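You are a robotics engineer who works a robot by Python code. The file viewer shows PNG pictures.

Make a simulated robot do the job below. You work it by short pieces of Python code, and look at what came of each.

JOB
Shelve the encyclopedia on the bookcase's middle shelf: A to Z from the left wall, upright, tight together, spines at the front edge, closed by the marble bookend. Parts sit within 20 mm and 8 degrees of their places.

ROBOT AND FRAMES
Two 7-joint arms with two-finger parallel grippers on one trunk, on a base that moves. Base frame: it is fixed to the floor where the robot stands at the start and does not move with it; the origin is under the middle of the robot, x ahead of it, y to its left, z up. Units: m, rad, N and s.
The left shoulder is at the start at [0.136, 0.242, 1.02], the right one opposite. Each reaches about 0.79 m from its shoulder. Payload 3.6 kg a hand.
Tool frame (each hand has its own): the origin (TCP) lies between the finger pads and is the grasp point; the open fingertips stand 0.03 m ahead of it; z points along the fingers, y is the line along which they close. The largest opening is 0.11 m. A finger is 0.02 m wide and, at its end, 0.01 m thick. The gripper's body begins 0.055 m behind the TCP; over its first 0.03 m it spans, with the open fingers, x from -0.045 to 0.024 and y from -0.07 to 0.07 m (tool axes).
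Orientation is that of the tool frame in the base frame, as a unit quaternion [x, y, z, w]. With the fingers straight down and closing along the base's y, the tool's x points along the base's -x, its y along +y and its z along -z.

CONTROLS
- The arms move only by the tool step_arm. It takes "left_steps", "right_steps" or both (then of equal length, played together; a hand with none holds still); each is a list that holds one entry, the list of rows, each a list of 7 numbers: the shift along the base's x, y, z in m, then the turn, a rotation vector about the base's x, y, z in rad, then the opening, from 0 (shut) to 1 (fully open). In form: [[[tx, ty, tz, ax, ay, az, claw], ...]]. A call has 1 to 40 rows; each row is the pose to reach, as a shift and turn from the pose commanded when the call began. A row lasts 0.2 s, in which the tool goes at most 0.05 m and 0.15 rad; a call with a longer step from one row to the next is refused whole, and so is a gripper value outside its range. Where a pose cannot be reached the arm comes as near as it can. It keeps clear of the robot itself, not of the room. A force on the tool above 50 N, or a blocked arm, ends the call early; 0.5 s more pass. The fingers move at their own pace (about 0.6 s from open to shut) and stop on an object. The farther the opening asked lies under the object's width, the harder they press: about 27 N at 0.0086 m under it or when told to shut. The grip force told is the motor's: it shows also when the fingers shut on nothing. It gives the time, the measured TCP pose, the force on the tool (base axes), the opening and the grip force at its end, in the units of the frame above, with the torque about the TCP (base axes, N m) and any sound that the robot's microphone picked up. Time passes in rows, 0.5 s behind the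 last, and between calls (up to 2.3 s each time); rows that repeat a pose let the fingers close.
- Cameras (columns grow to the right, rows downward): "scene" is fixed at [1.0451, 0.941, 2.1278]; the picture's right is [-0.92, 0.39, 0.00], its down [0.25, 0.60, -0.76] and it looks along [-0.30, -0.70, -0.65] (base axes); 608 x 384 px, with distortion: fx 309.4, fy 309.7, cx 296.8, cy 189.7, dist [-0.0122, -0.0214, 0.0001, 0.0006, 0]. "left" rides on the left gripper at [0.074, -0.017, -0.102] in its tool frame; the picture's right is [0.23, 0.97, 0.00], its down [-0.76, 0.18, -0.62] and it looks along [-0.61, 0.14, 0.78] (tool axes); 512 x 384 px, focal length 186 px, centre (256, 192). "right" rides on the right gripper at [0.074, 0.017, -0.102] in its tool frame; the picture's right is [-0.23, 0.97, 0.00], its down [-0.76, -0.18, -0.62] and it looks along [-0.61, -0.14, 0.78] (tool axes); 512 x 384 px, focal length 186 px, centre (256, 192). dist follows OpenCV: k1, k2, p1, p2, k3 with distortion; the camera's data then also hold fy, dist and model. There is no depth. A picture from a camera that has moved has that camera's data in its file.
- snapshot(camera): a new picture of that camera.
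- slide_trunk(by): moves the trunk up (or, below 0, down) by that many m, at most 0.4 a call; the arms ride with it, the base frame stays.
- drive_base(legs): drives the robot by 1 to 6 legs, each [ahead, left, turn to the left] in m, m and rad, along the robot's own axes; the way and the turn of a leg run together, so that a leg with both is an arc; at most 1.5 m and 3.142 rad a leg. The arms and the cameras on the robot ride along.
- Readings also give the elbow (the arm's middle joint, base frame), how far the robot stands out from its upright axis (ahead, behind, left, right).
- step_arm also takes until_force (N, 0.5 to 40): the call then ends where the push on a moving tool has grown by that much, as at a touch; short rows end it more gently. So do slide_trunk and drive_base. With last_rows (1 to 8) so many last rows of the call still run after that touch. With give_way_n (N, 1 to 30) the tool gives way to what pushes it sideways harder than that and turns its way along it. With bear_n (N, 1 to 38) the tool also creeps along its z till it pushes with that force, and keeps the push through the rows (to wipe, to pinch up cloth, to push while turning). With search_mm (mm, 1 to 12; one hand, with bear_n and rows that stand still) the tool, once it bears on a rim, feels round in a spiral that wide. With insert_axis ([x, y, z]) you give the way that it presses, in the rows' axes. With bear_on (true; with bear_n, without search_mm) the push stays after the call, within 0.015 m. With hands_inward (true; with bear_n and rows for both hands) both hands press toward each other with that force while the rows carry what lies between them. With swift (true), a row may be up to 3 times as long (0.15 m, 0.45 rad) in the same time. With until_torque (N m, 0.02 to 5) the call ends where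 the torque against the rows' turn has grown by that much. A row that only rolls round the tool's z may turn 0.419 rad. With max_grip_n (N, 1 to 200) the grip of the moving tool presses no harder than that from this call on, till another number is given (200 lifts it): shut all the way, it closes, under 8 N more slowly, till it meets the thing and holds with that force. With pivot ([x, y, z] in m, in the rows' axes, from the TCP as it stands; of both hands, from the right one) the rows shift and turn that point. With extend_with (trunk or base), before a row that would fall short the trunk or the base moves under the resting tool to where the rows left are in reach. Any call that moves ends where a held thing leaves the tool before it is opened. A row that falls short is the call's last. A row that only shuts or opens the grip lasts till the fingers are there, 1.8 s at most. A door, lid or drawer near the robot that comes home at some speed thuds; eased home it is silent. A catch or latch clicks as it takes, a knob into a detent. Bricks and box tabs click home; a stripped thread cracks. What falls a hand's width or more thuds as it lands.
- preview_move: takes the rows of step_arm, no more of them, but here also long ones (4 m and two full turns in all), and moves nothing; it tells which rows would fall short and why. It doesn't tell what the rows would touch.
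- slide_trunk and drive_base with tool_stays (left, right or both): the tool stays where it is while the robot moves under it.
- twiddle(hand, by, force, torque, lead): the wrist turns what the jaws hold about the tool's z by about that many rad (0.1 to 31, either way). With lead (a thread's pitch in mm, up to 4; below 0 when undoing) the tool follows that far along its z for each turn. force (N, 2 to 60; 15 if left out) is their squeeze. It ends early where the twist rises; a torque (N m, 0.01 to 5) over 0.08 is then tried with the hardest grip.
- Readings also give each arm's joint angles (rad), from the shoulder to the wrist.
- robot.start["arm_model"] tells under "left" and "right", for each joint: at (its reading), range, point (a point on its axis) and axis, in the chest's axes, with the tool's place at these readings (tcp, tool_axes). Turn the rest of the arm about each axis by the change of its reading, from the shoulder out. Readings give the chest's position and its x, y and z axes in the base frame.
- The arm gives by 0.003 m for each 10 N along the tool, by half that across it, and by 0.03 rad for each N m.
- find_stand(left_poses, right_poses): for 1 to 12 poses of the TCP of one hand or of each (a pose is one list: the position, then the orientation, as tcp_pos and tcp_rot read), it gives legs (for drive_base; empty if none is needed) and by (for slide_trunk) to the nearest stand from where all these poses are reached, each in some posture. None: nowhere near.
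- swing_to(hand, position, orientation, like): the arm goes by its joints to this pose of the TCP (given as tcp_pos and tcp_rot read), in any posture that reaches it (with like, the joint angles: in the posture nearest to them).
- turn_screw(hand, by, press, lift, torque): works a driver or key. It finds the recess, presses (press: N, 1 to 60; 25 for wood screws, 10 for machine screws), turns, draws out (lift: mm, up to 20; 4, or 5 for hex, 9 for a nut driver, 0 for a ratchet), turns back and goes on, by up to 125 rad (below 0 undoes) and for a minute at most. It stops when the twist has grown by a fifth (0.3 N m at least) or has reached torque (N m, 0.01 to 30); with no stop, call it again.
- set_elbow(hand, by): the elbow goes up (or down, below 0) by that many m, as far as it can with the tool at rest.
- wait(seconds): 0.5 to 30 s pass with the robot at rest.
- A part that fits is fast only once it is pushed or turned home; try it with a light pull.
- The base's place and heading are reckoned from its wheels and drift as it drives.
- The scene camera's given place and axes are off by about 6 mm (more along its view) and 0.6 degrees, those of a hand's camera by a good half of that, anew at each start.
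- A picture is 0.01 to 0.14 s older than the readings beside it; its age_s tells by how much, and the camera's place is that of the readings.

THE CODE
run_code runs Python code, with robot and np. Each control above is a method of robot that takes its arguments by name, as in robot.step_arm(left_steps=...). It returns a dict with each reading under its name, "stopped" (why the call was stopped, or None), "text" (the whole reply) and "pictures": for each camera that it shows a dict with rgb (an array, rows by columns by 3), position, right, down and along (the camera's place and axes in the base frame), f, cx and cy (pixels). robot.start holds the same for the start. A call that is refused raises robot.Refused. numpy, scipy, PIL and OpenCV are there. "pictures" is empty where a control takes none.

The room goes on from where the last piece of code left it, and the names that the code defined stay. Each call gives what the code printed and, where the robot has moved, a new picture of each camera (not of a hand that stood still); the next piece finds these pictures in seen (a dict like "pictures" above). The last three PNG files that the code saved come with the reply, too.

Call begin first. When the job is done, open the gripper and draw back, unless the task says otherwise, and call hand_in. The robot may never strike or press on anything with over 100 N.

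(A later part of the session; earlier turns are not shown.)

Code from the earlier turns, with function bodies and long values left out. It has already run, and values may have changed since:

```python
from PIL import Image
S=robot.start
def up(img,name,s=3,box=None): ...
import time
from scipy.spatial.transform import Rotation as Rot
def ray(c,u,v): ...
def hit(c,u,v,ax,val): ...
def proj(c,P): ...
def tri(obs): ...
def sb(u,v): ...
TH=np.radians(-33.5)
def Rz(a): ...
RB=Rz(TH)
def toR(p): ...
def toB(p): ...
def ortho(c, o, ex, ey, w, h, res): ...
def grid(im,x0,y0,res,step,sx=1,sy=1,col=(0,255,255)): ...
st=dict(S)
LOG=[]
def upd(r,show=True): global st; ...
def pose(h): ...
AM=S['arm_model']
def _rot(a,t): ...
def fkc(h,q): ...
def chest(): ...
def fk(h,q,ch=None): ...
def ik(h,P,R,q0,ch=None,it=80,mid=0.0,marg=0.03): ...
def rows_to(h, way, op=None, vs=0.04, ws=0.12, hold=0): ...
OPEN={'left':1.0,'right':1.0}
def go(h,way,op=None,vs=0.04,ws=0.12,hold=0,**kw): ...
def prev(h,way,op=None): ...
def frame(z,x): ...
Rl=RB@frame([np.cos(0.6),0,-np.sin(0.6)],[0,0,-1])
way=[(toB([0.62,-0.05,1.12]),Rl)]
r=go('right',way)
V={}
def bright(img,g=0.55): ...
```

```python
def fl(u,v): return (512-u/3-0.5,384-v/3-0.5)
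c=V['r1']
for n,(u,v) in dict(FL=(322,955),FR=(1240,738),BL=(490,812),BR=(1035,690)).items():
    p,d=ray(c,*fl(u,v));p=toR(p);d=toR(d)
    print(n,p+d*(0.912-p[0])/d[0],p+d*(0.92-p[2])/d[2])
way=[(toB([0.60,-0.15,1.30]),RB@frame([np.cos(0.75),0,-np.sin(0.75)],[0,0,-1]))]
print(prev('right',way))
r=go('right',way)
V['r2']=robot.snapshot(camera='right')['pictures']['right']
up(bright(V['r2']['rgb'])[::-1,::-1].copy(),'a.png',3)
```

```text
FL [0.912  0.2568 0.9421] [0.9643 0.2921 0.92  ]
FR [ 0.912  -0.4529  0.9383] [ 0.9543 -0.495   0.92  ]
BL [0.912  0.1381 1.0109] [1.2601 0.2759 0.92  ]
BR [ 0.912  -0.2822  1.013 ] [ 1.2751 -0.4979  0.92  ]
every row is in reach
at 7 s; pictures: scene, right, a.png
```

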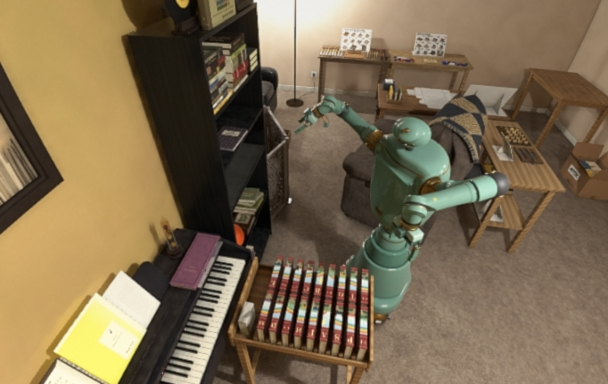

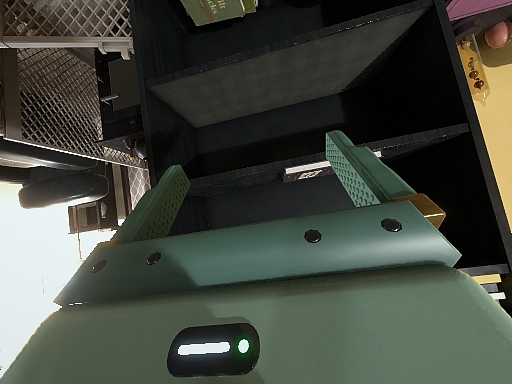

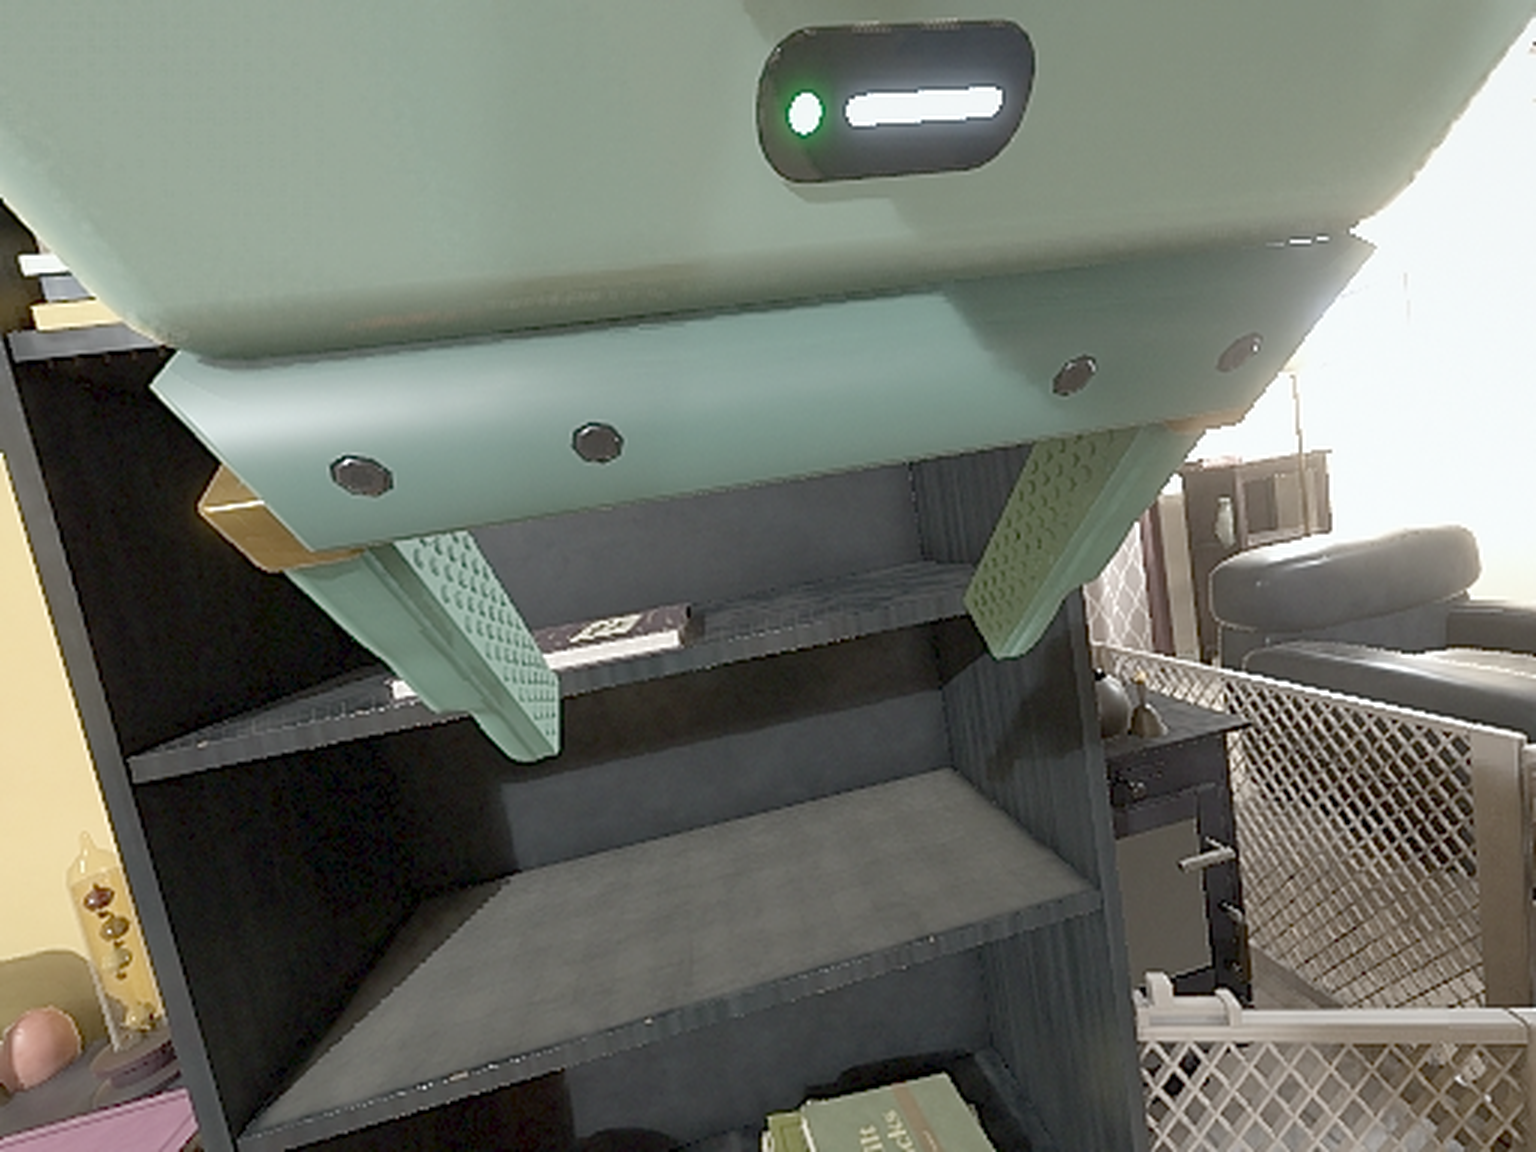

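```python
for n,a,b in [('FL',(322,955),(238,1140)),('FR',(1240,738),(1100,890)),('BR',(1035,690),(952,769))]:
    X,res=tri([(V['r1'],*fl(*a)),(V['r2'],*fl(*b))]);print(n,toR(X),res)
for n,b in [('upper top L',(130,760)),('upper under L',(134,784))]:
    p,d=ray(V['r2'],*fl(*b));p=toR(p);d=toR(d);print(n,p+d*(0.905-p[0])/d[0])
# left hand over the cart, camera looking straight down
Rd=RB@frame([-0.35,0,-0.94],[-1,0,0])
way=[(toB([0.36,0.58,1.10]),Rd)]
print(prev('left',way))
```

```text
FL [0.9009 0.2488 0.9467] [array([-0.3,  0. ]), array([ 0.3, -0.1])]
FR [ 0.9051 -0.4453  0.9416] [array([0.3, 0.1]), array([-0.2, -0.1])]
BR [ 1.167  -0.4362  0.9464] [array([-0.7, -0.2]), array([0.6, 0.2])]
upper top L [0.905  0.2513 1.23  ]
upper under L [0.905  0.2529 1.2134]
left hand would fall short: row 7, 8 (row 7: joint 1, 2 at its end (1 is at the shoulder); short by 0.039 m and 0.087 rad; the last pose is in reach with the trunk moved by -0.1 m; with extend_with the robot looks for a place from which the rows are in reach)
at 7 s; pictures: scene
```

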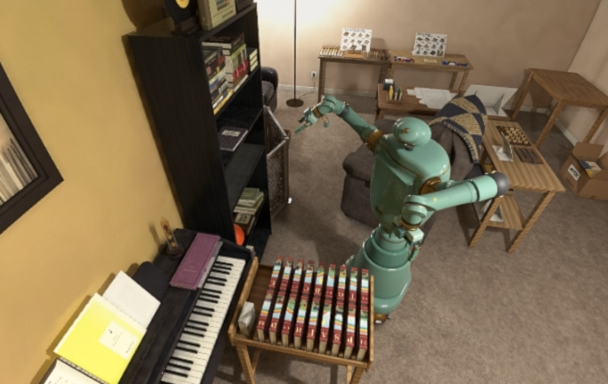

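```python
def P7(p,R): return [float(x) for x in (*toB(p),*Rot.from_matrix(RB@R).as_quat())]
for s in (1,-1):
    Rp=frame([0,0,-1],[0,s,0]);Rs=frame([1,0,0],[0,0,s])
    picks=[P7([x,y,z],Rp) for x in(0.19,0.62) for y,z in((0.5,0.82),(0.70,0.82),(0.7,0.99))]
    for ye in(0.0,-0.15,-0.29):
        pl=[P7([x,y,1.04],Rs) for x in(0.76,0.88) for y in(0.235,ye)]
        t=time.time();r=robot.find_stand(left_poses=picks+pl);print(s,ye,r['text'],round(time.time()-t,1))
```

```text
1 0.0 legs: [[0.3, -0.075, 0.0], [0.0, 0.0, -0.524]]
by: -0.1 0.4
1 -0.15 legs: [[0.15, 0.0, 0.0], [0.0, 0.0, -1.047]]
by: -0.1 0.5
1 -0.29 legs: None
by: None 0.4
-1 0.0 legs: [[0.3, -0.075, 0.0], [0.0, 0.0, -0.524]]
by: -0.1 0.4
-1 -0.15 legs: [[0.15, 0.0, 0.0], [0.0, 0.0, -1.047]]
by: -0.1 0.4
-1 -0.29 legs: None
by: None 0.3
at 7 s; pictures: scene
```

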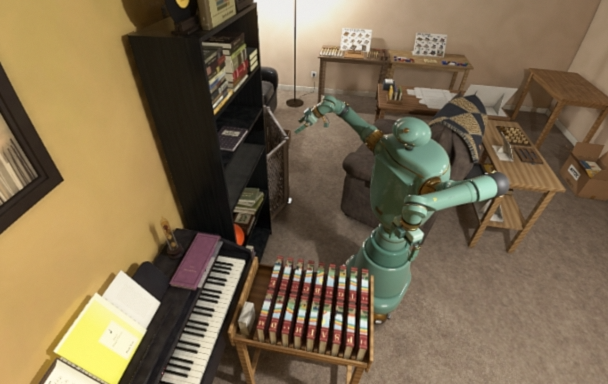

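```python
def rotv(a,t):
    K=np.array([[0,-a[2],a[1]],[a[2],0,-a[0]],[-a[1],a[0],0]]);t=np.asarray(t)[...,None,None]
    return np.eye(3)+np.sin(t)*K+(1-np.cos(t))*(K@K)
def sub1(a,u,v):
    u=u-(u@a)[...,None]*a;v=v-(v@a)[...,None]*a
    return np.arctan2(np.cross(u,v)@a,(u*v).sum(-1))
def dec3(a1,a2,a3,R):
    # R=(N,3,3)=R1 R2 R3 ; two solutions
    v=R@a3;c=a1@a2
    al=(c*(a2@a3)-v@a1)/(c*c-1);be=(c*(v@a1)-a2@a3)/(c*c-1)
    n=np.cross(a1,a2);g2=(1-al**2-be**2-2*al*be*c)/(n@n)
    out=[]
    for s in(1,-1):
        g=s*np.sqrt(np.where(g2>=0,g2,np.nan));z=al[:,None]*a1+be[:,None]*a2+g[:,None]*n
        t2=sub1(a2,np.broadcast_to(a3,z.shape),z);t1=sub1(a1,z,v)
        R3=np.swapaxes(rotv(a1,t1)@rotv(a2,t2),1,2)@R
        e=np.cross(a3,a2);e/=np.linalg.norm(e)
        t3=sub1(a3,np.broadcast_to(e,z.shape),R3@e);out.append(np.c_[t1,t2,t3])
    return out
for h in AM:
    m=AM[h];m['S']=m['_pt'][1];m['W']=m['_pt'][5];m['Wt']=m['_R'].T@(m['W']-np.array(m['tcp']))
    m['q4']=np.linspace(*m['_rg'][3],400)
    m['w4']=(rotv(m['_ax'][3],m['q4']-m['_at'][3])@(m['W']-m['_pt'][3]))+m['_pt'][3]-m['S'];m['d4']=np.linalg.norm(m['w4'],axis=1)
    k=m['d4'].argmax();m['k4']=k;print(h,m['Wt'],m['d4'].max(),m['q4'][k],m['d4'][-1])
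PSI=np.linspace(-np.pi,np.pi,73)[:-1]
def aik(h,P,R,ch):
    m=AM[h];c,C=ch;P=C.T@(np.array(P)-c);R=C.T@R;ax=m['_ax']
    w=P+R@m['Wt']-m['S'];d=np.linalg.norm(w);k=m['k4']
    if d>m['d4'][k] or d<m['d4'][-1]: return np.zeros((0,7)),np.zeros((0,3)),np.zeros(0)
    q4=np.interp(-d,-m['d4'][k:],m['q4'][k:]);R4=_rot(ax[3],q4-m['_at'][3])
    w0=R4@(m['W']-m['_pt'][3])+m['_pt'][3]-m['S'];u=w/d;u0=w0/np.linalg.norm(w0)
    R0=Rot.align_vectors([u],[u0])[0].as_matrix()
    RS=rotv(u,PSI)@R0;E=m['S']+RS@(m['_pt'][3]-m['S'])
    RW=np.swapaxes(RS@R4,1,2)@(R@m['_R'].T)
    Q=[];EE=[]
    for A in dec3(*ax[:3],RS):
        for B in dec3(*ax[4:],RW):
            Q.append(np.c_[A,np.full(len(A),q4-m['_at'][3]),B]+m['_at']);EE.append(E)
    Q=np.vstack(Q);EE=np.vstack(EE);mid=m['_rg'].mean(1)
    Q=(Q-mid+np.pi)%(2*np.pi)-np.pi+mid
    mg=np.minimum(Q-m['_rg'][:,0],m['_rg'][:,1]-Q).min(1)
    # crude trunk clearance (chest axes)
    Wc=w+m['S'];pts=np.stack([EE+(Wc-EE)*t for t in(0,.25,.5,.75,1)]+[np.broadcast_to(Wc+(P-Wc)*t,EE.shape) for t in(.5,1)],1)
    dx=np.maximum(np.abs(pts-[0,0,-0.15])-[0.06,0.09,0.3],0);cl=np.linalg.norm(dx,axis=2).min(1)-0.07-0.055
    ok=(mg>0)&(cl>0)
    return Q[ok],c+EE[ok]@C.T,mg[ok]
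def chest_at(bx,by,hd,z):
    t=(z-1.026)/(1.2241-1.026);x=0.118+t*(0.043-0.118);pit=np.radians(19.04+t*(6.72-19.04))
    return np.array([bx,by,0])+Rz(hd)@[x,0,z],Rz(hd)@Rot.from_euler('y',pit).as_matrix()
Q,E,mg=aik('left',*pose('left'),chest());print(len(Q),Q[np.abs(Q-st['left_joint angles']).sum(1).argmin()],st['left_joint angles'])
def best(h,P,R,ch):
    Q,E,mg=aik(h,P,R,ch);return mg.max() if len(Q) else -1
res=[]
t=time.time()
for s in(1,-1):
  Rp=frame([0,0,-1],[0,s,0]);Rs=frame([1,0,0],[0,0,s])
  for bx in(0.15,0.2,0.25,0.3,0.35):
   for by in(0.06,0.02,-0.02):
    for hd in(0.3,0,-0.25,-0.5,-0.75):
     for z in(1.05,1.13,1.22):
      ch=chest_at(bx,by,hd,z)
      a=min(best('left',[x,y,zz],Rp,ch) for x in(0.19,0.62) for y in(0.5,0.7) for zz in(0.82,0.99))
      if a<0.1: continue
      b=min(best('left',[x,0.235,1.04],Rs,ch) for x in(0.76,0.88))
      if b<0.1: continue
      ye=0.235
      for y in np.arange(0.15,-0.35,-0.05):
          if min(best('left',[x,y,1.04],Rs,ch) for x in(0.76,0.88))<0.15:break
          ye=y
      res.append((s,bx,by,hd,z,round(a,2),round(b,2),round(ye,2)))
print(time.time()-t)
for r in sorted(res,key=lambda r:r[7]-0.3*min(r[5],r[6]))[:40]: print([float(x) for x in r])
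```

```text
left [-0.   -0.   -0.19] 0.602976781569223 0.19640714285714284 0.2419069404141473
right [ 0.0001 -0.     -0.19  ] 0.6029054808169635 0.19640714285714284 0.24189499044600926
45 [ 0.0956  2.427   0.0044  1.9295  2.841  -1.5351  0.6947] [0.101, 2.4, 0.023, 1.932, 2.826, -1.56, 0.728]
21.31227707862854
[1.0, 0.15, 0.06, -0.5, 1.22, 0.19, 0.24, -0.2]
[-1.0, 0.15, 0.06, -0.5, 1.22, 0.19, 0.24, -0.2]
[1.0, 0.15, 0.02, -0.25, 1.13, 0.21, 0.14, -0.2]
[-1.0, 0.15, 0.02, -0.25, 1.13, 0.21, 0.14, -0.2]
[1.0, 0.2, 0.02, -0.25, 1.22, 0.2, 0.24, -0.15]
[-1.0, 0.2, 0.02, -0.25, 1.22, 0.2, 0.24, -0.15]
[1.0, 0.2, -0.02, 0.0, 1.13, 0.23, 0.16, -0.15]
[-1.0, 0.2, -0.02, 0.0, 1.13, 0.23, 0.16, -0.15]
[1.0, 0.25, 0.06, -0.25, 1.22, 0.18, 0.1, -0.15]
[-1.0, 0.25, 0.06, -0.25, 1.22, 0.17, 0.1, -0.15]
[1.0, 0.3, 0.02, 0.0, 1.22, 0.21, 0.12, -0.1]
[-1.0, 0.3, 0.02, 0.0, 1.22, 0.21, 0.12, -0.1]
[1.0, 0.25, 0.02, 0.0, 1.22, 0.11, 0.27, -0.1]
[-1.0, 0.25, 0.02, 0.0, 1.22, 0.11, 0.27, -0.1]
[1.0, 0.35, -0.02, 0.3, 1.22, 0.26, 0.18, -0.0]
[-1.0, 0.35, -0.02, 0.3, 1.22, 0.26, 0.18, -0.0]
[1.0, 0.25, -0.02, 0.3, 1.13, 0.13, 0.26, -0.0]
[-1.0, 0.25, -0.02, 0.3, 1.13, 0.13, 0.26, -0.0]
[1.0, 0.25, -0.02, 0.3, 1.05, 0.13, 0.1, -0.0]
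[-1.0, 0.25, -0.02, 0.3, 1.05, 0.13, 0.1, -0.0]
[1.0, 0.35, 0.02, 0.3, 1.22, 0.13, 0.19, 0.05]
[-1.0, 0.35, 0.02, 0.3, 1.22, 0.13, 0.19, 0.05]
[1.0, 0.3, -0.02, 0.0, 1.22, 0.34, 0.11, 0.23]
[-1.0, 0.3, -0.02, 0.0, 1.22, 0.34, 0.11, 0.23]
at 7 s; pictures: none, as the robot has not moved
```

```python
def path(way,ds=0.03,da=0.1):
    out=[way[0]]
    for (p,R),(P,Q) in zip(way[:-1],way[1:]):
        p=np.array(p,float);P=np.array(P,float)
        rv=Rot.from_matrix(Q@R.T).as_rotvec();n=max(1,int(np.ceil(max(np.linalg.norm(P-p)/ds,np.linalg.norm(rv)/da))))
        out+=[(p+(P-p)*i/n,Rot.from_rotvec(rv*i/n).as_matrix()@R) for i in range(1,n+1)]
    return out
def dp(h,pth,ch,mx=0.35,q0=None,zmin=None):
    prevQ=None;B=[];QS=[];ES=[]
    for P,R in pth:
        Q,E,mg=aik(h,P,R,ch)
        if len(Q)==0: return -1,None,None
        if prevQ is None:
            val=mg.copy()
            if q0 is not None: val=np.where(np.abs(Q-q0).max(1)<0.25,val,-1)
        else:
            D=np.abs(Q[:,None]-prevQ[None]).max(2)
            M=np.where(D<mx,val[None]-0.01*D,-1);b=M.argmax(1);val=np.minimum(mg,M.max(1));B.append(b)
        prevQ=Q;QS.append(Q);ES.append(E)
    k=val.argmax();v=val[k];qs=[QS[-1][k]];es=[ES[-1][k]]
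    for b,Q,E in zip(B[::-1],QS[-2::-1],ES[-2::-1]): k=b[k];qs.append(Q[k]);es.append(E[k])
    return v,np.array(qs[::-1]),np.array(es[::-1])
def job(s,x,y,yp):
    Rp=frame([0,0,-1],[0,s,0]);Rs=frame([1,0,0],[0,0,s])
    return path([([x,y,0.82],Rp),([x,y,1.0],Rp),([0.55,0.5,1.05],Rp),([0.74,yp,1.06],Rs),([0.89,yp,1.04],Rs)])
for stand in [(0.25,0.04,0,1.15),(0.3,0.04,0,1.22),(0.3,0.04,0,1.1),(0.25,0.04,0.3,1.15),(0.2,0.04,-0.25,1.18),(0.2,0.04,0,1.1),(0.35,0.0,0.3,1.2)]:
    ch=chest_at(*stand)
    for s in(1,-1):
        o=[]
        for x,y,yp in[(0.19,0.5,0.1),(0.62,0.5,0.1),(0.19,0.7,0.1),(0.62,0.7,0.1),(0.4,0.6,0.235),(0.4,0.6,-0.05)]:
            o.append(round(float(dp('left',job(s,x,y,yp),ch)[0]),2))
        print(stand,s,o)
```

```text
(0.25, 0.04, 0, 1.15) 1 [-1.0, -1.0, -1.0, -1.0, -1.0, -1.0]
(0.25, 0.04, 0, 1.15) -1 [-1.0, -1.0, -1.0, -1.0, -1.0, -1.0]
(0.3, 0.04, 0, 1.22) 1 [-1.0, -1.0, -1.0, -1.0, -1.0, -1.0]
(0.3, 0.04, 0, 1.22) -1 [-1.0, -1.0, -1.0, -1.0, -1.0, -1.0]
(0.3, 0.04, 0, 1.1) 1 [-1.0, -1.0, -1.0, -1.0, -1.0, -1.0]
(0.3, 0.04, 0, 1.1) -1 [-1.0, -1.0, -1.0, -1.0, -1.0, -1.0]
(0.25, 0.04, 0.3, 1.15) 1 [-1.0, 0.06, -1.0, 0.06, 0.03, -1.0]
(0.25, 0.04, 0.3, 1.15) -1 [-1.0, -1.0, -1.0, -1.0, -0.01, -1.0]
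(0.2, 0.04, -0.25, 1.18) 1 [-1.0, -1.0, -1.0, -1.0, -1.0, -1.0]
(0.2, 0.04, -0.25, 1.18) -1 [-1.0, -1.0, -1.0, -1.0, -1.0, -1.0]
(0.2, 0.04, 0, 1.1) 1 [-1.0, -1.0, -1.0, -1.0, -1.0, -1.0]
(0.2, 0.04, 0, 1.1) -1 [-1.0, -1.0, -1.0, -1.0, -1.0, -1.0]
(0.35, 0.0, 0.3, 1.2) 1 [-1.0, -1.0, -1.0, -1.0, -1.0, -1.0]
(0.35, 0.0, 0.3, 1.2) -1 [-1.0, -1.0, -1.0, -1.0, -1.0, -1.0]
at 7 s; pictures: none, as the robot has not moved
```

```python
ch=chest_at(0.25,0.04,0,1.15)
def showQ(P,R,ch,h='left'):
    Q,E,mg=aik(h,P,R,ch);print(P,len(Q))
    if not len(Q):return
    # clusters
    from scipy.cluster.hierarchy import fclusterdata
    lab=fclusterdata(Q,0.5,criterion='distance',metric='chebyshev') if len(Q)>1 else np.array([1])
    for l in np.unique(lab):
        i=np.where(lab==l)[0];k=i[mg[i].argmax()];print('   n',len(i),'mg %.2f'%mg[k],Q[k].round(2),E[k].round(2))
s=1
Rp=frame([0,0,-1],[0,s,0]);Rs=frame([1,0,0],[0,0,s])
for P,R in [([0.19,0.5,0.82],Rp),([0.19,0.5,1.0],Rp),([0.62,0.5,0.82],Rp),([0.62,0.5,1.0],Rp),([0.4,0.7,0.82],Rp),([0.4,0.7,1.0],Rp),([0.55,0.5,1.05],Rp),([0.74,0.235,1.05],Rs),([0.89,0.235,1.05],Rs),([0.74,0.0,1.05],Rs),([0.89,0.0,1.05],Rs)]: showQ(P,R,ch)
```

```text
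[0.19, 0.5, 0.82] 80
   n 18 mg 0.21 [ 2.6   1.24  1.5   2.3   1.64  1.02 -2.38] [0.39 0.59 1.2 ]
   n 18 mg 0.21 [ 2.6   1.24  1.5   2.3  -0.96 -1.02  1.31] [0.39 0.59 1.2 ]
   n 9 mg 0.18 [-0.92 -0.23  1.35  2.3   1.7  -2.02 -1.93] [0.06 0.24 1.  ]
   n 4 mg 0.16 [-0.99 -0.21  1.3   2.3  -2.7   1.91 -0.04] [0.05 0.24 1.02]
   n 2 mg 0.10 [ 0.96  2.46 -2.45  2.3  -2.59  0.18  1.86] [0.16 0.49 1.3 ]
   n 12 mg 0.21 [ 0.49  2.12 -2.34  2.3   1.86  0.47 -2.53] [0.28 0.56 1.28]
   n 13 mg 0.21 [ 0.49  2.12 -2.34  2.3  -1.05 -0.47  0.86] [0.28 0.56 1.28]
   n 2 mg 0.10 [ 0.96  2.46 -2.45  2.3   0.64 -0.18 -1.19] [0.16 0.49 1.3 ]
   n 1 mg 0.11 [ 0.89  2.4  -2.45  2.3   0.13 -0.15 -0.66] [0.18 0.51 1.3 ]
   n 1 mg 0.01 [ 0.83  2.34 -2.45  2.3   2.63  0.17  2.99] [0.2  0.52 1.3 ]
[0.19, 0.5, 1.0] 53
   n 11 mg 0.10 [-0.76  2.22 -2.1   2.42  0.86  1.57 -2.3 ] [0.47 0.55 1.26]
   n 14 mg 0.10 [ 2.38  0.93  1.04  2.42  0.86  1.57 -2.3 ] [0.47 0.55 1.26]
   n 1 mg 0.06 [-1.09 -0.07  1.92  2.42 -2.64  2.67 -0.39] [0.04 0.29 1.07]
   n 11 mg 0.10 [-0.76  2.22 -2.1   2.42 -1.36 -1.57  1.77] [0.47 0.55 1.26]
   n 15 mg 0.10 [ 2.38  0.93  1.04  2.42 -1.36 -1.57  1.77] [0.47 0.55 1.26]
   n 1 mg 0.06 [-1.09 -0.07  1.92  2.42  2.75 -2.67 -1.28] [0.04 0.29 1.07]
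[0.62, 0.5, 0.82] 92
   n 24 mg 0.31 [ 1.96 -0.09  2.24  1.97  1.35  1.06 -0.55] [0.65 0.28 1.19]
   n 2 mg 0.08 [0.12 0.69 0.32 1.97 2.78 2.66 0.48] [0.35 0.49 0.91]
   n 15 mg 0.18 [ 0.87 -0.22  1.12  1.97  0.33 -2.64 -1.84] [0.54 0.24 0.91]
   n 27 mg 0.54 [ 0.04  0.89  0.22  1.97  1.79 -2.31 -0.54] [0.34 0.53 0.95]
   n 1 mg 0.33 [ 1.96  1.54 -2.23  1.97  1.76 -1.35 -0.72] [0.38 0.59 1.14]
   n 22 mg 0.54 [-0.    1.45 -0.16  1.97 -2.28  1.53  1.56] [0.36 0.59 1.1 ]
   n 1 mg 0.33 [ 1.96  1.54 -2.23  1.97 -2.14  1.35  1.66] [0.38 0.59 1.14]
[0.62, 0.5, 1.0] 88
   n 23 mg 0.29 [ 2.62 -0.07  2.23  2.07 -2.04 -0.97 -2.71] [0.56 0.28 1.37]
   n 14 mg 0.45 [ 1.15  1.66 -0.84  2.07  2.34 -2.02 -0.46] [0.35 0.59 1.17]
   n 4 mg 0.45 [-0.26  1.47  0.67  2.07  2.41 -2.26 -0.31] [0.35 0.59 1.12]
   n 1 mg 0.14 [-1.01  1.51  1.37  2.07  2.37 -2.14 -0.39] [0.35 0.59 1.14]
   n 1 mg 0.08 [ 2.88  1.67 -2.47  2.07  2.41 -2.26 -0.31] [0.35 0.59 1.12]
   n 1 mg 0.45 [ 2.13  1.63 -1.77  2.07  2.37 -2.14 -0.39] [0.35 0.59 1.14]
   n 24 mg 0.33 [ 2.62 -0.07  2.23  2.07  0.59  0.97 -0.08] [0.56 0.28 1.37]
   n 14 mg 0.45 [ 1.15  1.66 -0.84  2.07 -2.15  2.02  1.33] [0.35 0.59 1.17]
   n 3 mg 0.45 [-0.26  1.47  0.67  2.07 -2.37  2.26  1.2 ] [0.35 0.59 1.12]
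   n 1 mg 0.14 [-1.01  1.51  1.37  2.07 -2.25  2.14  1.27] [0.35 0.59 1.14]
   n 1 mg 0.08 [ 2.88  1.67 -2.47  2.07 -2.37  2.26  1.2 ] [0.35 0.59 1.12]
   n 1 mg 0.45 [ 2.13  1.63 -1.77  2.07 -2.25  2.14  1.27] [0.35 0.59 1.14]
[0.4, 0.7, 0.82] 147
   n 17 mg 0.37 [ 2.15  0.82  2.06  1.68 -1.58 -0.93  2.63] [0.52 0.53 1.21]
   n 3 mg 0.16 [-0.17  0.55  1.24  1.68  2.57  2.71 -0.55] [0.26 0.47 0.91]
   n 30 mg 0.76 [ 1.14  0.49  1.81  1.68  1.39  2.11 -1.35] [0.55 0.45 0.99]
   n 6 mg 0.31 [-0.82  0.78  1.09  1.68 -2.56  1.88  0.39] [0.17 0.52 1.03]
   n 14 mg 0.63 [-0.52  0.67  1.13  1.68  1.74 -2.23 -1.49] [0.2  0.5  0.97]
   n 7 mg 0.37 [ 0.87  0.44  1.69  1.68  0.19 -2.47 -2.64] [0.5  0.44 0.93]
   n 9 mg 0.32 [-0.73  2.23 -1.1   1.68 -1.9  -0.71  2.68] [0.49 0.54 1.24]
   n 26 mg 0.54 [ 0.71  2.03 -1.62  1.68  2.32 -0.66 -2.08] [0.28 0.57 1.24]
   n 35 mg 0.54 [ 0.57  2.03 -1.55  1.68 -1.02  0.6   0.66] [0.3  0.57 1.25]
[0.4, 0.7, 1.0] 88
   n 2 mg 0.10 [-1.01  0.9   1.63  1.77 -2.76  2.55  0.04] [0.18 0.54 1.09]
   n 12 mg 0.13 [ 2.28  0.55  1.54  1.77 -1.53 -1.49  2.87] [0.56 0.47 1.27]
   n 3 mg 0.14 [-1.01  0.9   1.63  1.77  2.43 -2.55 -1.05] [0.18 0.54 1.09]
   n 2 mg 0.18 [ 1.43  0.64  1.38  1.77 -0.23 -2.68 -2.77] [0.56 0.49 1.07]
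   n 20 mg 0.74 [ 1.82  0.58  1.44  1.77  0.83  2.04 -1.48] [0.58 0.48 1.16]
   n 28 mg 0.31 [ 1.93  2.25 -1.46  1.77 -2.46  2.29  0.25] [0.17 0.54 1.12]
   n 20 mg 0.32 [ 2.03  2.25 -1.49  1.77  2.38 -2.41 -1.15] [0.17 0.54 1.1 ]
   n 1 mg 0.03 [-0.01  2.54 -1.41  1.77 -2.73 -0.88 -2.91] [0.39 0.48 1.38]
[0.55, 0.5, 1.05] 72
   n 15 mg 0.28 [ 1.28  1.91 -0.85  2.23  2.55 -2.06 -0.49] [0.28 0.58 1.2 ]
   n 2 mg 0.03 [-0.81  1.33  1.45  2.23  2.83 -2.63 -0.01] [0.3  0.59 1.12]
   n 19 mg 0.22 [ 1.69 -0.18  1.16  2.23 -0.78 -2.5  -2.65] [0.65 0.25 1.13]
   n 19 mg 0.22 [ 2.75 -0.16  2.03  2.23  0.49  1.07 -0.27] [0.52 0.26 1.4 ]
   n 15 mg 0.28 [ 2.02  1.81 -1.43  2.23 -2.33  2.46  1.07] [0.29 0.59 1.14]
   n 2 mg 0.23 [-0.81  1.33  1.45  2.23 -2.49  2.63  0.94] [0.3  0.59 1.12]
[0.74, 0.235, 1.05] 0
[0.89, 0.235, 1.05] 69
   n 3 mg 0.08 [-1.07  2.49  0.85  1.99  0.29 -1.54 -0.51] [0.59 0.45 1.21]
   n 30 mg 0.52 [ 0.6   0.16 -0.28  1.99  0.01 -0.99 -2.45] [0.49 0.32 0.87]
   n 3 mg 0.08 [-1.07  2.49  0.85  1.99  2.53  1.54  1.72] [0.59 0.45 1.21]
   n 32 mg 0.41 [ 1.24  0.79 -1.25  1.99  2.45  1.33  1.1 ] [0.55 0.48 1.03]
   n 1 mg 0.00 [ 0.57 -0.4   0.14  1.99  0.22 -0.89  2.96] [0.47 0.16 0.89]
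[0.74, 0.0, 1.05] 57
   n 30 mg 0.47 [ 1.22  0.08 -1.48  2.04  0.32 -2.37 -0.97] [0.61 0.28 0.99]
   n 27 mg 0.47 [ 1.22  0.08 -1.48  2.04  1.69  2.37  0.4 ] [0.61 0.28 0.99]
[0.89, 0.0, 1.05] 59
   n 26 mg 0.50 [ 1.49  0.1  -1.55  1.56  2.32  1.76  1.04] [0.64 0.28 1.06]
   n 33 mg 0.50 [ 1.49  0.1  -1.55  1.56  0.27 -1.76 -1.01] [0.64 0.28 1.06]
at 7 s; pictures: none, as the robot has not moved
```

```python
print('armchair',toR(hit(seen['scene'],343,214,2,0)),toR(hit(seen['scene'],365,222,2,0)))
r=upd(robot.drive_base(legs=[[0,0,float(TH)],[0.25,0.02,0]]))
print(r['text'])
```

```text
armchair [ 0.3016 -0.8153  0.    ] [ 0.0896 -0.7464  0.    ]
time_s: 12.4
left_tcp_pos: [0.7534, 0.0002, 1.2158]
left_tcp_rot: [0.289, 0.957, 0.001, 0.002]
left_wrist_force: [1.0, 0.1, 0.0]
left_torque: [0.0, -0.02, -0.03]
left_finger_gap: 0.1102
left_grip_force: 0.0
left_joint angles: [0.103, 2.402, 0.023, 1.932, 2.826, -1.562, 0.728]
left_elbow: [0.5498, 0.1984, 1.4582]
right_tcp_pos: [0.318, -0.7358, 1.2982]
right_tcp_rot: [0.51, 0.762, -0.221, 0.332]
right_wrist_force: [0.5, 0.7, 0.8]
right_torque: [0.0, -0.05, -0.01]
right_finger_gap: 0.1102
right_grip_force: 0.2
right_joint angles: [2.669, 1.403, -1.894, 2.121, -2.663, 2.197, -2.796]
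right_elbow: [0.0124, -0.6358, 1.2908]
trunk travel left (down, up): [-0.343, 0.42]
robot x, y, heading: [0.2246, -0.1248, -0.588]
stands out: [0.479, 0.294, 0.525, 0.613]
chest position: [0.257, -0.1457, 1.2302]
chest axes: [[0.826, -0.5525, -0.1112], [0.556, 0.8312, 0.0002], [0.0923, -0.062, 0.9938]]
at 12 s; pictures: scene, right, left
```

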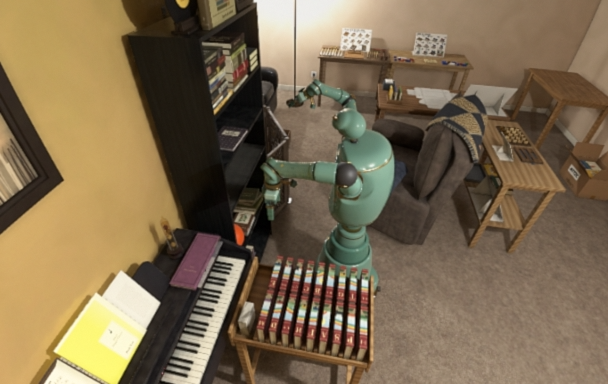

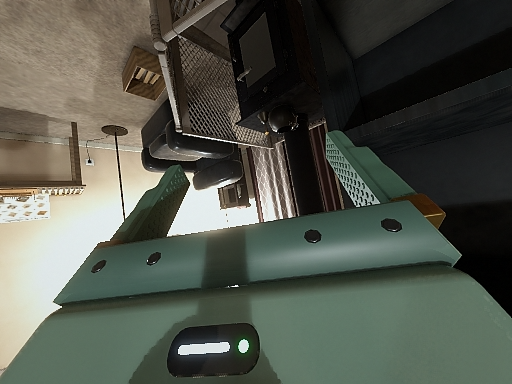

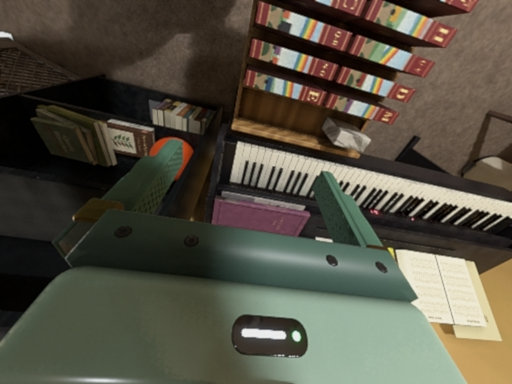

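```python
print(toR([*st['robot x, y, heading'][:2],0]),st['robot x, y, heading'][2]-TH)
def job(s,x,y,yp,via=(0.6,0.45,1.06)):
    Rp=frame([0,0,-1],[0,s,0]);Rs=frame([1,0,0],[0,0,s])
    return path([([x,y,0.82],Rp),([x,y,1.0],Rp),([via[0],max(y,via[1]),via[2]],Rp),([0.74,0.3,1.06],Rs),([0.74,yp,1.06],Rs),([0.89,yp,1.04],Rs)])
for stand in [(0.256,0.02,0,1.2),(0.256,0.02,0,1.28),(0.2,0.02,0,1.2),(0.256,0.02,0.25,1.2),(0.256,0.02,0.25,1.28),(0.256,0.02,0.5,1.2)]:
    ch=chest_at(*stand)
    for s in(1,-1):
        o=[]
        for x,y,yp in[(0.19,0.5,0.1),(0.62,0.5,0.1),(0.19,0.7,0.1),(0.6,0.68,0.1),(0.4,0.6,0.235),(0.4,0.6,-0.05)]:
            v,qs,es=dp('left',job(s,x,y,yp,(0.55,0.55,1.04)),ch,mx=0.5);o.append(round(float(v),2))
            if (x,yp)==(0.4,0.235) and v>0: keep=qs[[0,6,len(qs)//2,-6,-1]].round(2)
        print(stand,s,o)
        if o[4]>0: print(keep)
```

```text
[0.2562 0.0199 0.    ] -0.0033147005818995323
(0.256, 0.02, 0, 1.2) 1 [-1.0, -1.0, -1.0, -1.0, -1.0, -1.0]
(0.256, 0.02, 0, 1.2) -1 [-1.0, -1.0, -1.0, -1.0, -1.0, -1.0]
(0.256, 0.02, 0, 1.28) 1 [0.03, 0.05, 0.14, 0.13, 0.09, 0.08]
[[ 0.86  0.15  1.96  1.68  1.81  1.77 -1.01]
 [ 1.14  0.22  1.75  2.01  1.29  2.13 -1.4 ]
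 [-0.03  0.47  0.41  2.36  2.7   2.12  0.21]
 [ 0.13  0.5  -0.49  2.07  2.19  0.83  0.92]
 [ 0.4   0.23 -0.35  1.55  2.35  0.48  0.83]]
(0.256, 0.02, 0, 1.28) -1 [0.03, 0.05, 0.14, 0.13, 0.09, 0.08]
[[-0.39  0.38  0.86  1.68  1.24 -2.    1.51]
 [-0.65  0.63  1.04  2.01  1.9  -2.42  2.08]
 [-0.06  0.54  0.39  2.36  1.03 -2.08  1.72]
 [ 0.06  0.37 -0.37  2.07 -0.48 -0.71  1.13]
 [ 0.4   0.23 -0.35  1.55 -0.55 -0.48  1.08]]
(0.2, 0.02, 0, 1.2) 1 [-0.03, 0.04, 0.11, 0.1, 0.07, 0.06]
[[ 1.26  0.2   1.94  1.85  1.53  1.75 -1.13]
 [ 1.44  0.23  1.56  2.04  1.01  2.19 -1.45]
 [ 0.79 -0.14  0.71  2.33  1.69  2.61 -1.08]
 [ 0.5   0.62 -0.6   2.16  2.38  1.11  0.75]
 [ 0.63  0.17 -0.27  1.61  2.67  0.63  0.38]]
(0.2, 0.02, 0, 1.2) -1 [-0.03, 0.04, 0.11, 0.1, 0.07, 0.06]
[[-0.47  0.61  0.83  1.85  1.58 -2.13  1.87]
 [-0.76  0.87  1.21  2.04  2.22 -2.45  2.32]
 [ 0.24  0.9   0.27  2.33  1.43 -2.3   2.13]
 [ 0.45  0.56 -0.52  2.16 -0.16 -1.06  1.25]
 [ 0.73  0.4  -0.55  1.61 -0.25 -0.75  1.18]]
(0.256, 0.02, 0.25, 1.2) 1 [-1.0, 0.06, 0.11, 0.11, 0.08, 0.01]
[[ 0.65  1.69 -1.26  1.88  1.67 -0.96 -1.29]
 [ 1.17  1.92 -1.29  2.07  2.06 -1.52 -1.21]
 [ 2.36  1.26 -2.31  2.33  1.29 -1.42 -0.74]
 [ 1.75  0.55 -2.12  2.13  0.15 -1.68 -0.59]
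 [ 1.6   0.4  -1.92  1.58 -0.04 -1.2  -0.78]]
(0.256, 0.02, 0.25, 1.2) -1 [-1.0, 0.06, 0.11, 0.11, 0.08, 0.01]
[[ 0.65  1.69 -1.26  1.88  1.67 -0.96  1.85]
 [ 0.98  1.95 -1.16  2.07  2.07 -1.42  1.89]
 [ 2.36  1.26 -2.31  2.33  1.29 -1.42  2.4 ]
 [ 1.75  0.55 -2.12  2.13  0.15 -1.68  2.55]
 [ 1.6   0.4  -1.92  1.58 -0.04 -1.2   2.37]]
(0.256, 0.02, 0.25, 1.28) 1 [-0.0, 0.25, 0.33, -1.0, 0.28, -1.0]
[[ 0.1   1.38 -0.76  1.6   1.57 -1.03 -1.34]
 [ 0.3   1.8  -0.84  1.93  1.89 -1.11 -1.29]
 [ 1.89  1.17 -2.2   2.17  1.   -1.28 -0.67]
 [ 1.4   0.52 -2.05  1.86 -0.12 -1.52 -0.62]
 [ 1.26  0.3  -1.79  1.24 -0.37 -1.01 -0.74]]
(0.256, 0.02, 0.25, 1.28) -1 [-0.0, 0.25, 0.33, -1.0, 0.28, -1.0]
[[ 0.1   1.38 -0.76  1.6   1.57 -1.03  1.8 ]
 [ 0.3   1.8  -0.84  1.93  1.89 -1.11  1.85]
 [ 1.89  1.17 -2.2   2.17  1.   -1.28  2.47]
 [ 1.4   0.52 -2.05  1.86 -0.12 -1.52  2.53]
 [ 1.26  0.3  -1.79  1.24 -0.37 -1.01  2.4 ]]
(0.256, 0.02, 0.5, 1.2) 1 [-1.0, 0.13, 0.13, -1.0, 0.31, -1.0]
[[ 1.33  1.31 -1.73  1.75  1.71 -1.27 -1.22]
 [ 1.6   1.45 -1.56  1.93  2.08 -1.79 -1.03]
 [ 2.12  0.84 -2.08  2.1   1.3  -1.28 -0.78]
 [ 1.68  0.27 -2.    1.89  0.05 -1.41 -0.73]
 [ 1.41  0.06 -1.66  1.24 -0.24 -0.86 -1.06]]
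(0.256, 0.02, 0.5, 1.2) -1 [-1.0, 0.13, 0.13, -1.0, 0.31, -1.0]
[[ 1.33  1.31 -1.73  1.75  1.71 -1.27  1.92]
 [ 1.6   1.45 -1.56  1.93  2.08 -1.79  2.11]
 [ 2.12  0.84 -2.08  2.1   1.3  -1.28  2.36]
 [ 1.68  0.27 -2.    1.89  0.05 -1.41  2.41]
 [ 1.41  0.06 -1.66  1.24 -0.24 -0.86  2.08]]
at 12 s; pictures: none, as the robot has not moved
```

```python
OB=np.zeros(3)
def toR(p): return (np.array(p)-OB)@RB
def toB(p): return np.array(p)@RB.T+OB
def rp(h): p,R=pose(h);return toR(p),RB.T@R
def W(way): return [(toB(w[0]),RB@w[1],*w[2:]) for w in way]
def goR(h,way,**kw): return go(h,W(way),**kw)
def prevR(h,way,**kw): return prev(h,W(way),**kw)
RP=frame([0,0,-1],[0,1,0]);RS=frame([1,0,0],[0,0,1])
way=[([0.55,0.62,1.15],frame([0,0,-1],[-1,1,0])),([0.42,0.70,1.08],RP)]
print(prevR('left',way))
```

```text
every row is in reach
at 12 s; pictures: scene
```

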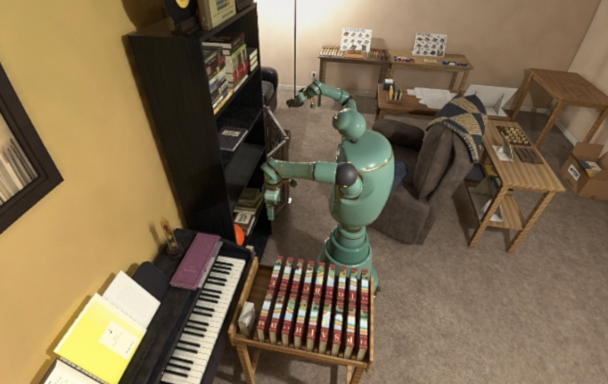

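```python
def snap(cam,name=None):
    c=dict(robot.snapshot(camera=cam)['pictures'][cam])
    # camera in room frame
    c['position']=toR(c['position'])
    for k in('right','down','along'): c[k]=np.array(c[k])@RB
    if cam!='scene': c['tool']=rp(cam);c['gap']=st[cam+'_finger_gap']
    if name: V[name]=c
    return c
def js(h='left'): print(h,'q',np.array(st[h+'_joint angles']),'p',rp(h)[0],'elb',toR(st[h+'_elbow']),'chest z',st['chest position'][2],'gap',st[h+'_finger_gap'],'F',np.array(st[h+'_wrist_force'])@RB,'T',np.array(st[h+'_torque'])@RB)
r=goR('left',way);js()
c=snap('left','c1');up(c['rgb'],'a.png',3)
```

```text
left q [ 1.344  2.157 -1.342  1.646  2.318 -1.813 -1.496] p [0.4182 0.7001 1.0787] elb [0.1775 0.5394 1.2838] chest z 1.2299 gap 0.1102 F [-0.5567 -0.6083 -0.6   ] T [ 0.0139 -0.0028  0.01  ]
at 16 s; pictures: scene, left, a.png
```

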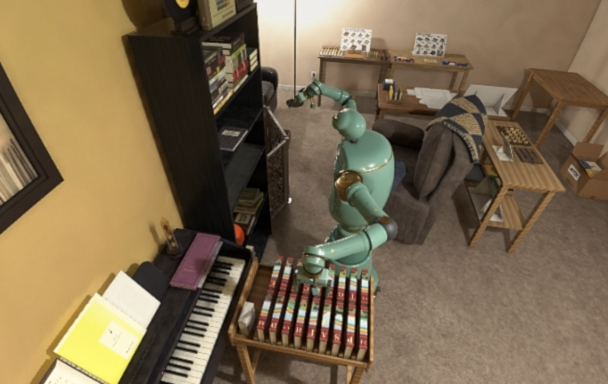

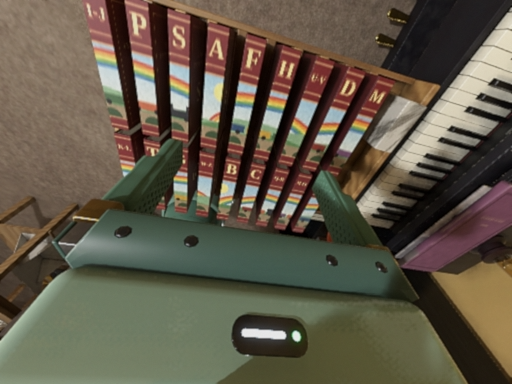

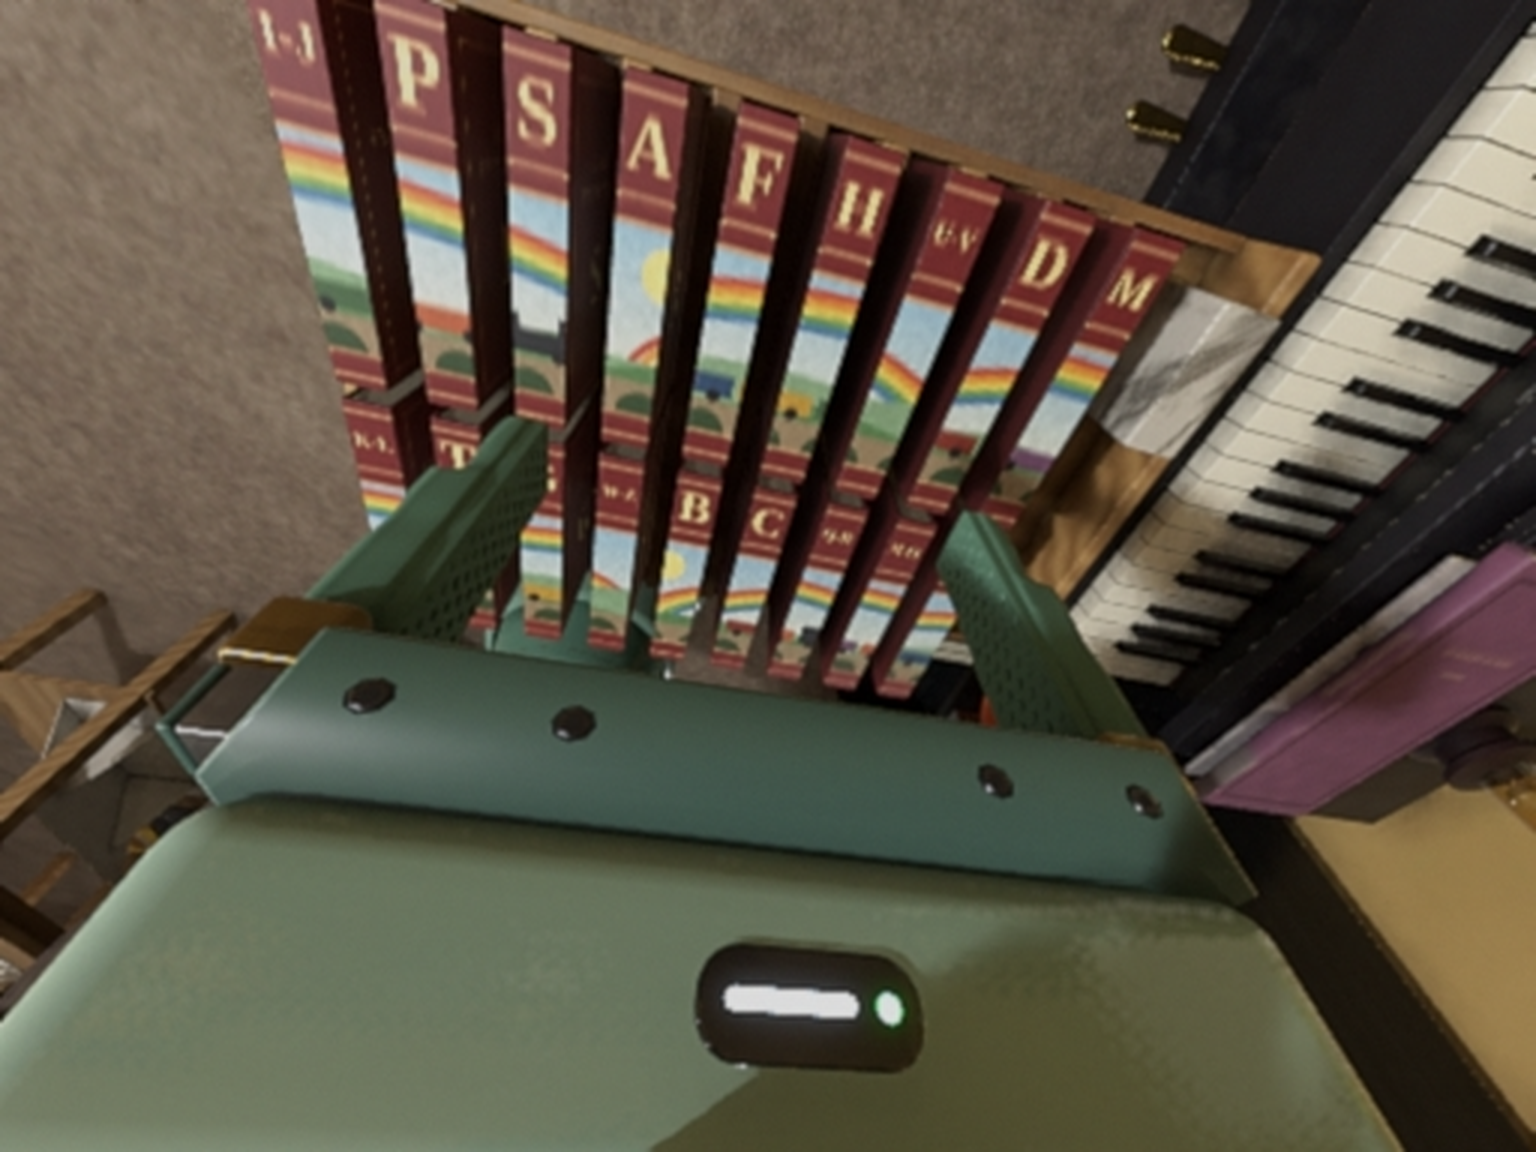

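```python
def Rr_(v): return Rot.from_rotvec(v).as_matrix()
views=[([0.32,0.72,0.98],RP),([0.50,0.70,0.97],RP),([0.50,0.56,0.96],Rr_([0,0,0.5])@RP),([0.55,0.55,0.97],Rr_([0,0,1.4])@RP),([0.42,0.62,0.97],Rr_([0.35,0,0])@RP),([0.30,0.62,0.96],Rr_([0,0,-0.4])@RP),([0.42,0.72,0.93],RP)]
for i,w in enumerate(views):
    t=prevR('left',[w])
    if not t.startswith('every'): print(i,t);continue
    goR('left',[w]);js();snap('left','c%d'%(i+2))
def mont(imgs,name,n=3):
    imgs=list(imgs)
    while len(imgs)%n: imgs.append(np.zeros_like(imgs[0]))
    Image.fromarray(np.vstack([np.hstack(imgs[i:i+n]) for i in range(0,len(imgs),n)])).save(name)
mont([V[k]['rgb'] for k in V if k[0]=='c'],'a.png')
```

```text
left q [ 1.585  2.307 -1.747  1.597  2.1   -1.574 -1.827] p [0.3213 0.7198 0.9812] elb [0.1279 0.5129 1.2417] chest z 1.2297 gap 0.1102 F [-0.168  -0.4709 -0.3   ] T [-0.0223 -0.0388  0.02  ]
left q [ 1.518  1.876 -1.688  1.503  2.096 -1.55  -1.497] p [0.4991 0.6994 0.9694] elb [0.2517 0.5676 1.2344] chest z 1.2285 gap 0.1102 F [-0.222 -0.027  0.3  ] T [ 0.0166 -0.025   0.03  ]
left q [ 1.412  1.962 -1.655  2.061  1.916 -1.456 -0.531] p [0.5    0.5611 0.9604] elb [0.2282 0.5618 1.2484] chest z 1.2286 gap 0.1102 F [-0.8021  0.6683  0.3   ] T [-0.0083 -0.0055 -0.02  ]
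left q [ 1.349  1.81  -1.536  1.983  1.969 -1.511  0.449] p [0.5506 0.5495 0.9696] elb [0.2759 0.5724 1.2451] chest z 1.2312 gap 0.1102 F [ 0.6107  0.1644 -0.1   ] T [-0.0362 -0.0359 -0.01  ]
left q [ 1.442  2.215 -1.77   2.217  1.478 -1.428 -1.005] p [0.4197 0.618  0.9695] elb [0.1541 0.5309 1.2614] chest z 1.2332 gap 0.1102 F [0.1668 0.1104 0.2   ] T [-0.0331  0.05    0.03  ]
left q [ 1.489  2.52  -1.836  2.021  1.944 -1.37  -2.098] p [0.2995 0.6215 0.9608] elb [0.0814 0.4677 1.2628] chest z 1.2303 gap 0.1102 F [-0.4415  0.6671  0.1   ] T [-0.0167 -0.011  -0.02  ]
left q [ 1.494  2.    -1.848  1.478  2.086 -1.344 -1.747] p [0.4204 0.7191 0.9296] elb [0.2134 0.5532 1.2384] chest z 1.2284 gap 0.1102 F [-0.6635  0.6401 -0.4   ] T [ 0.011  -0.0167  0.01  ]
at 28 s; pictures: scene, left, a.png
```

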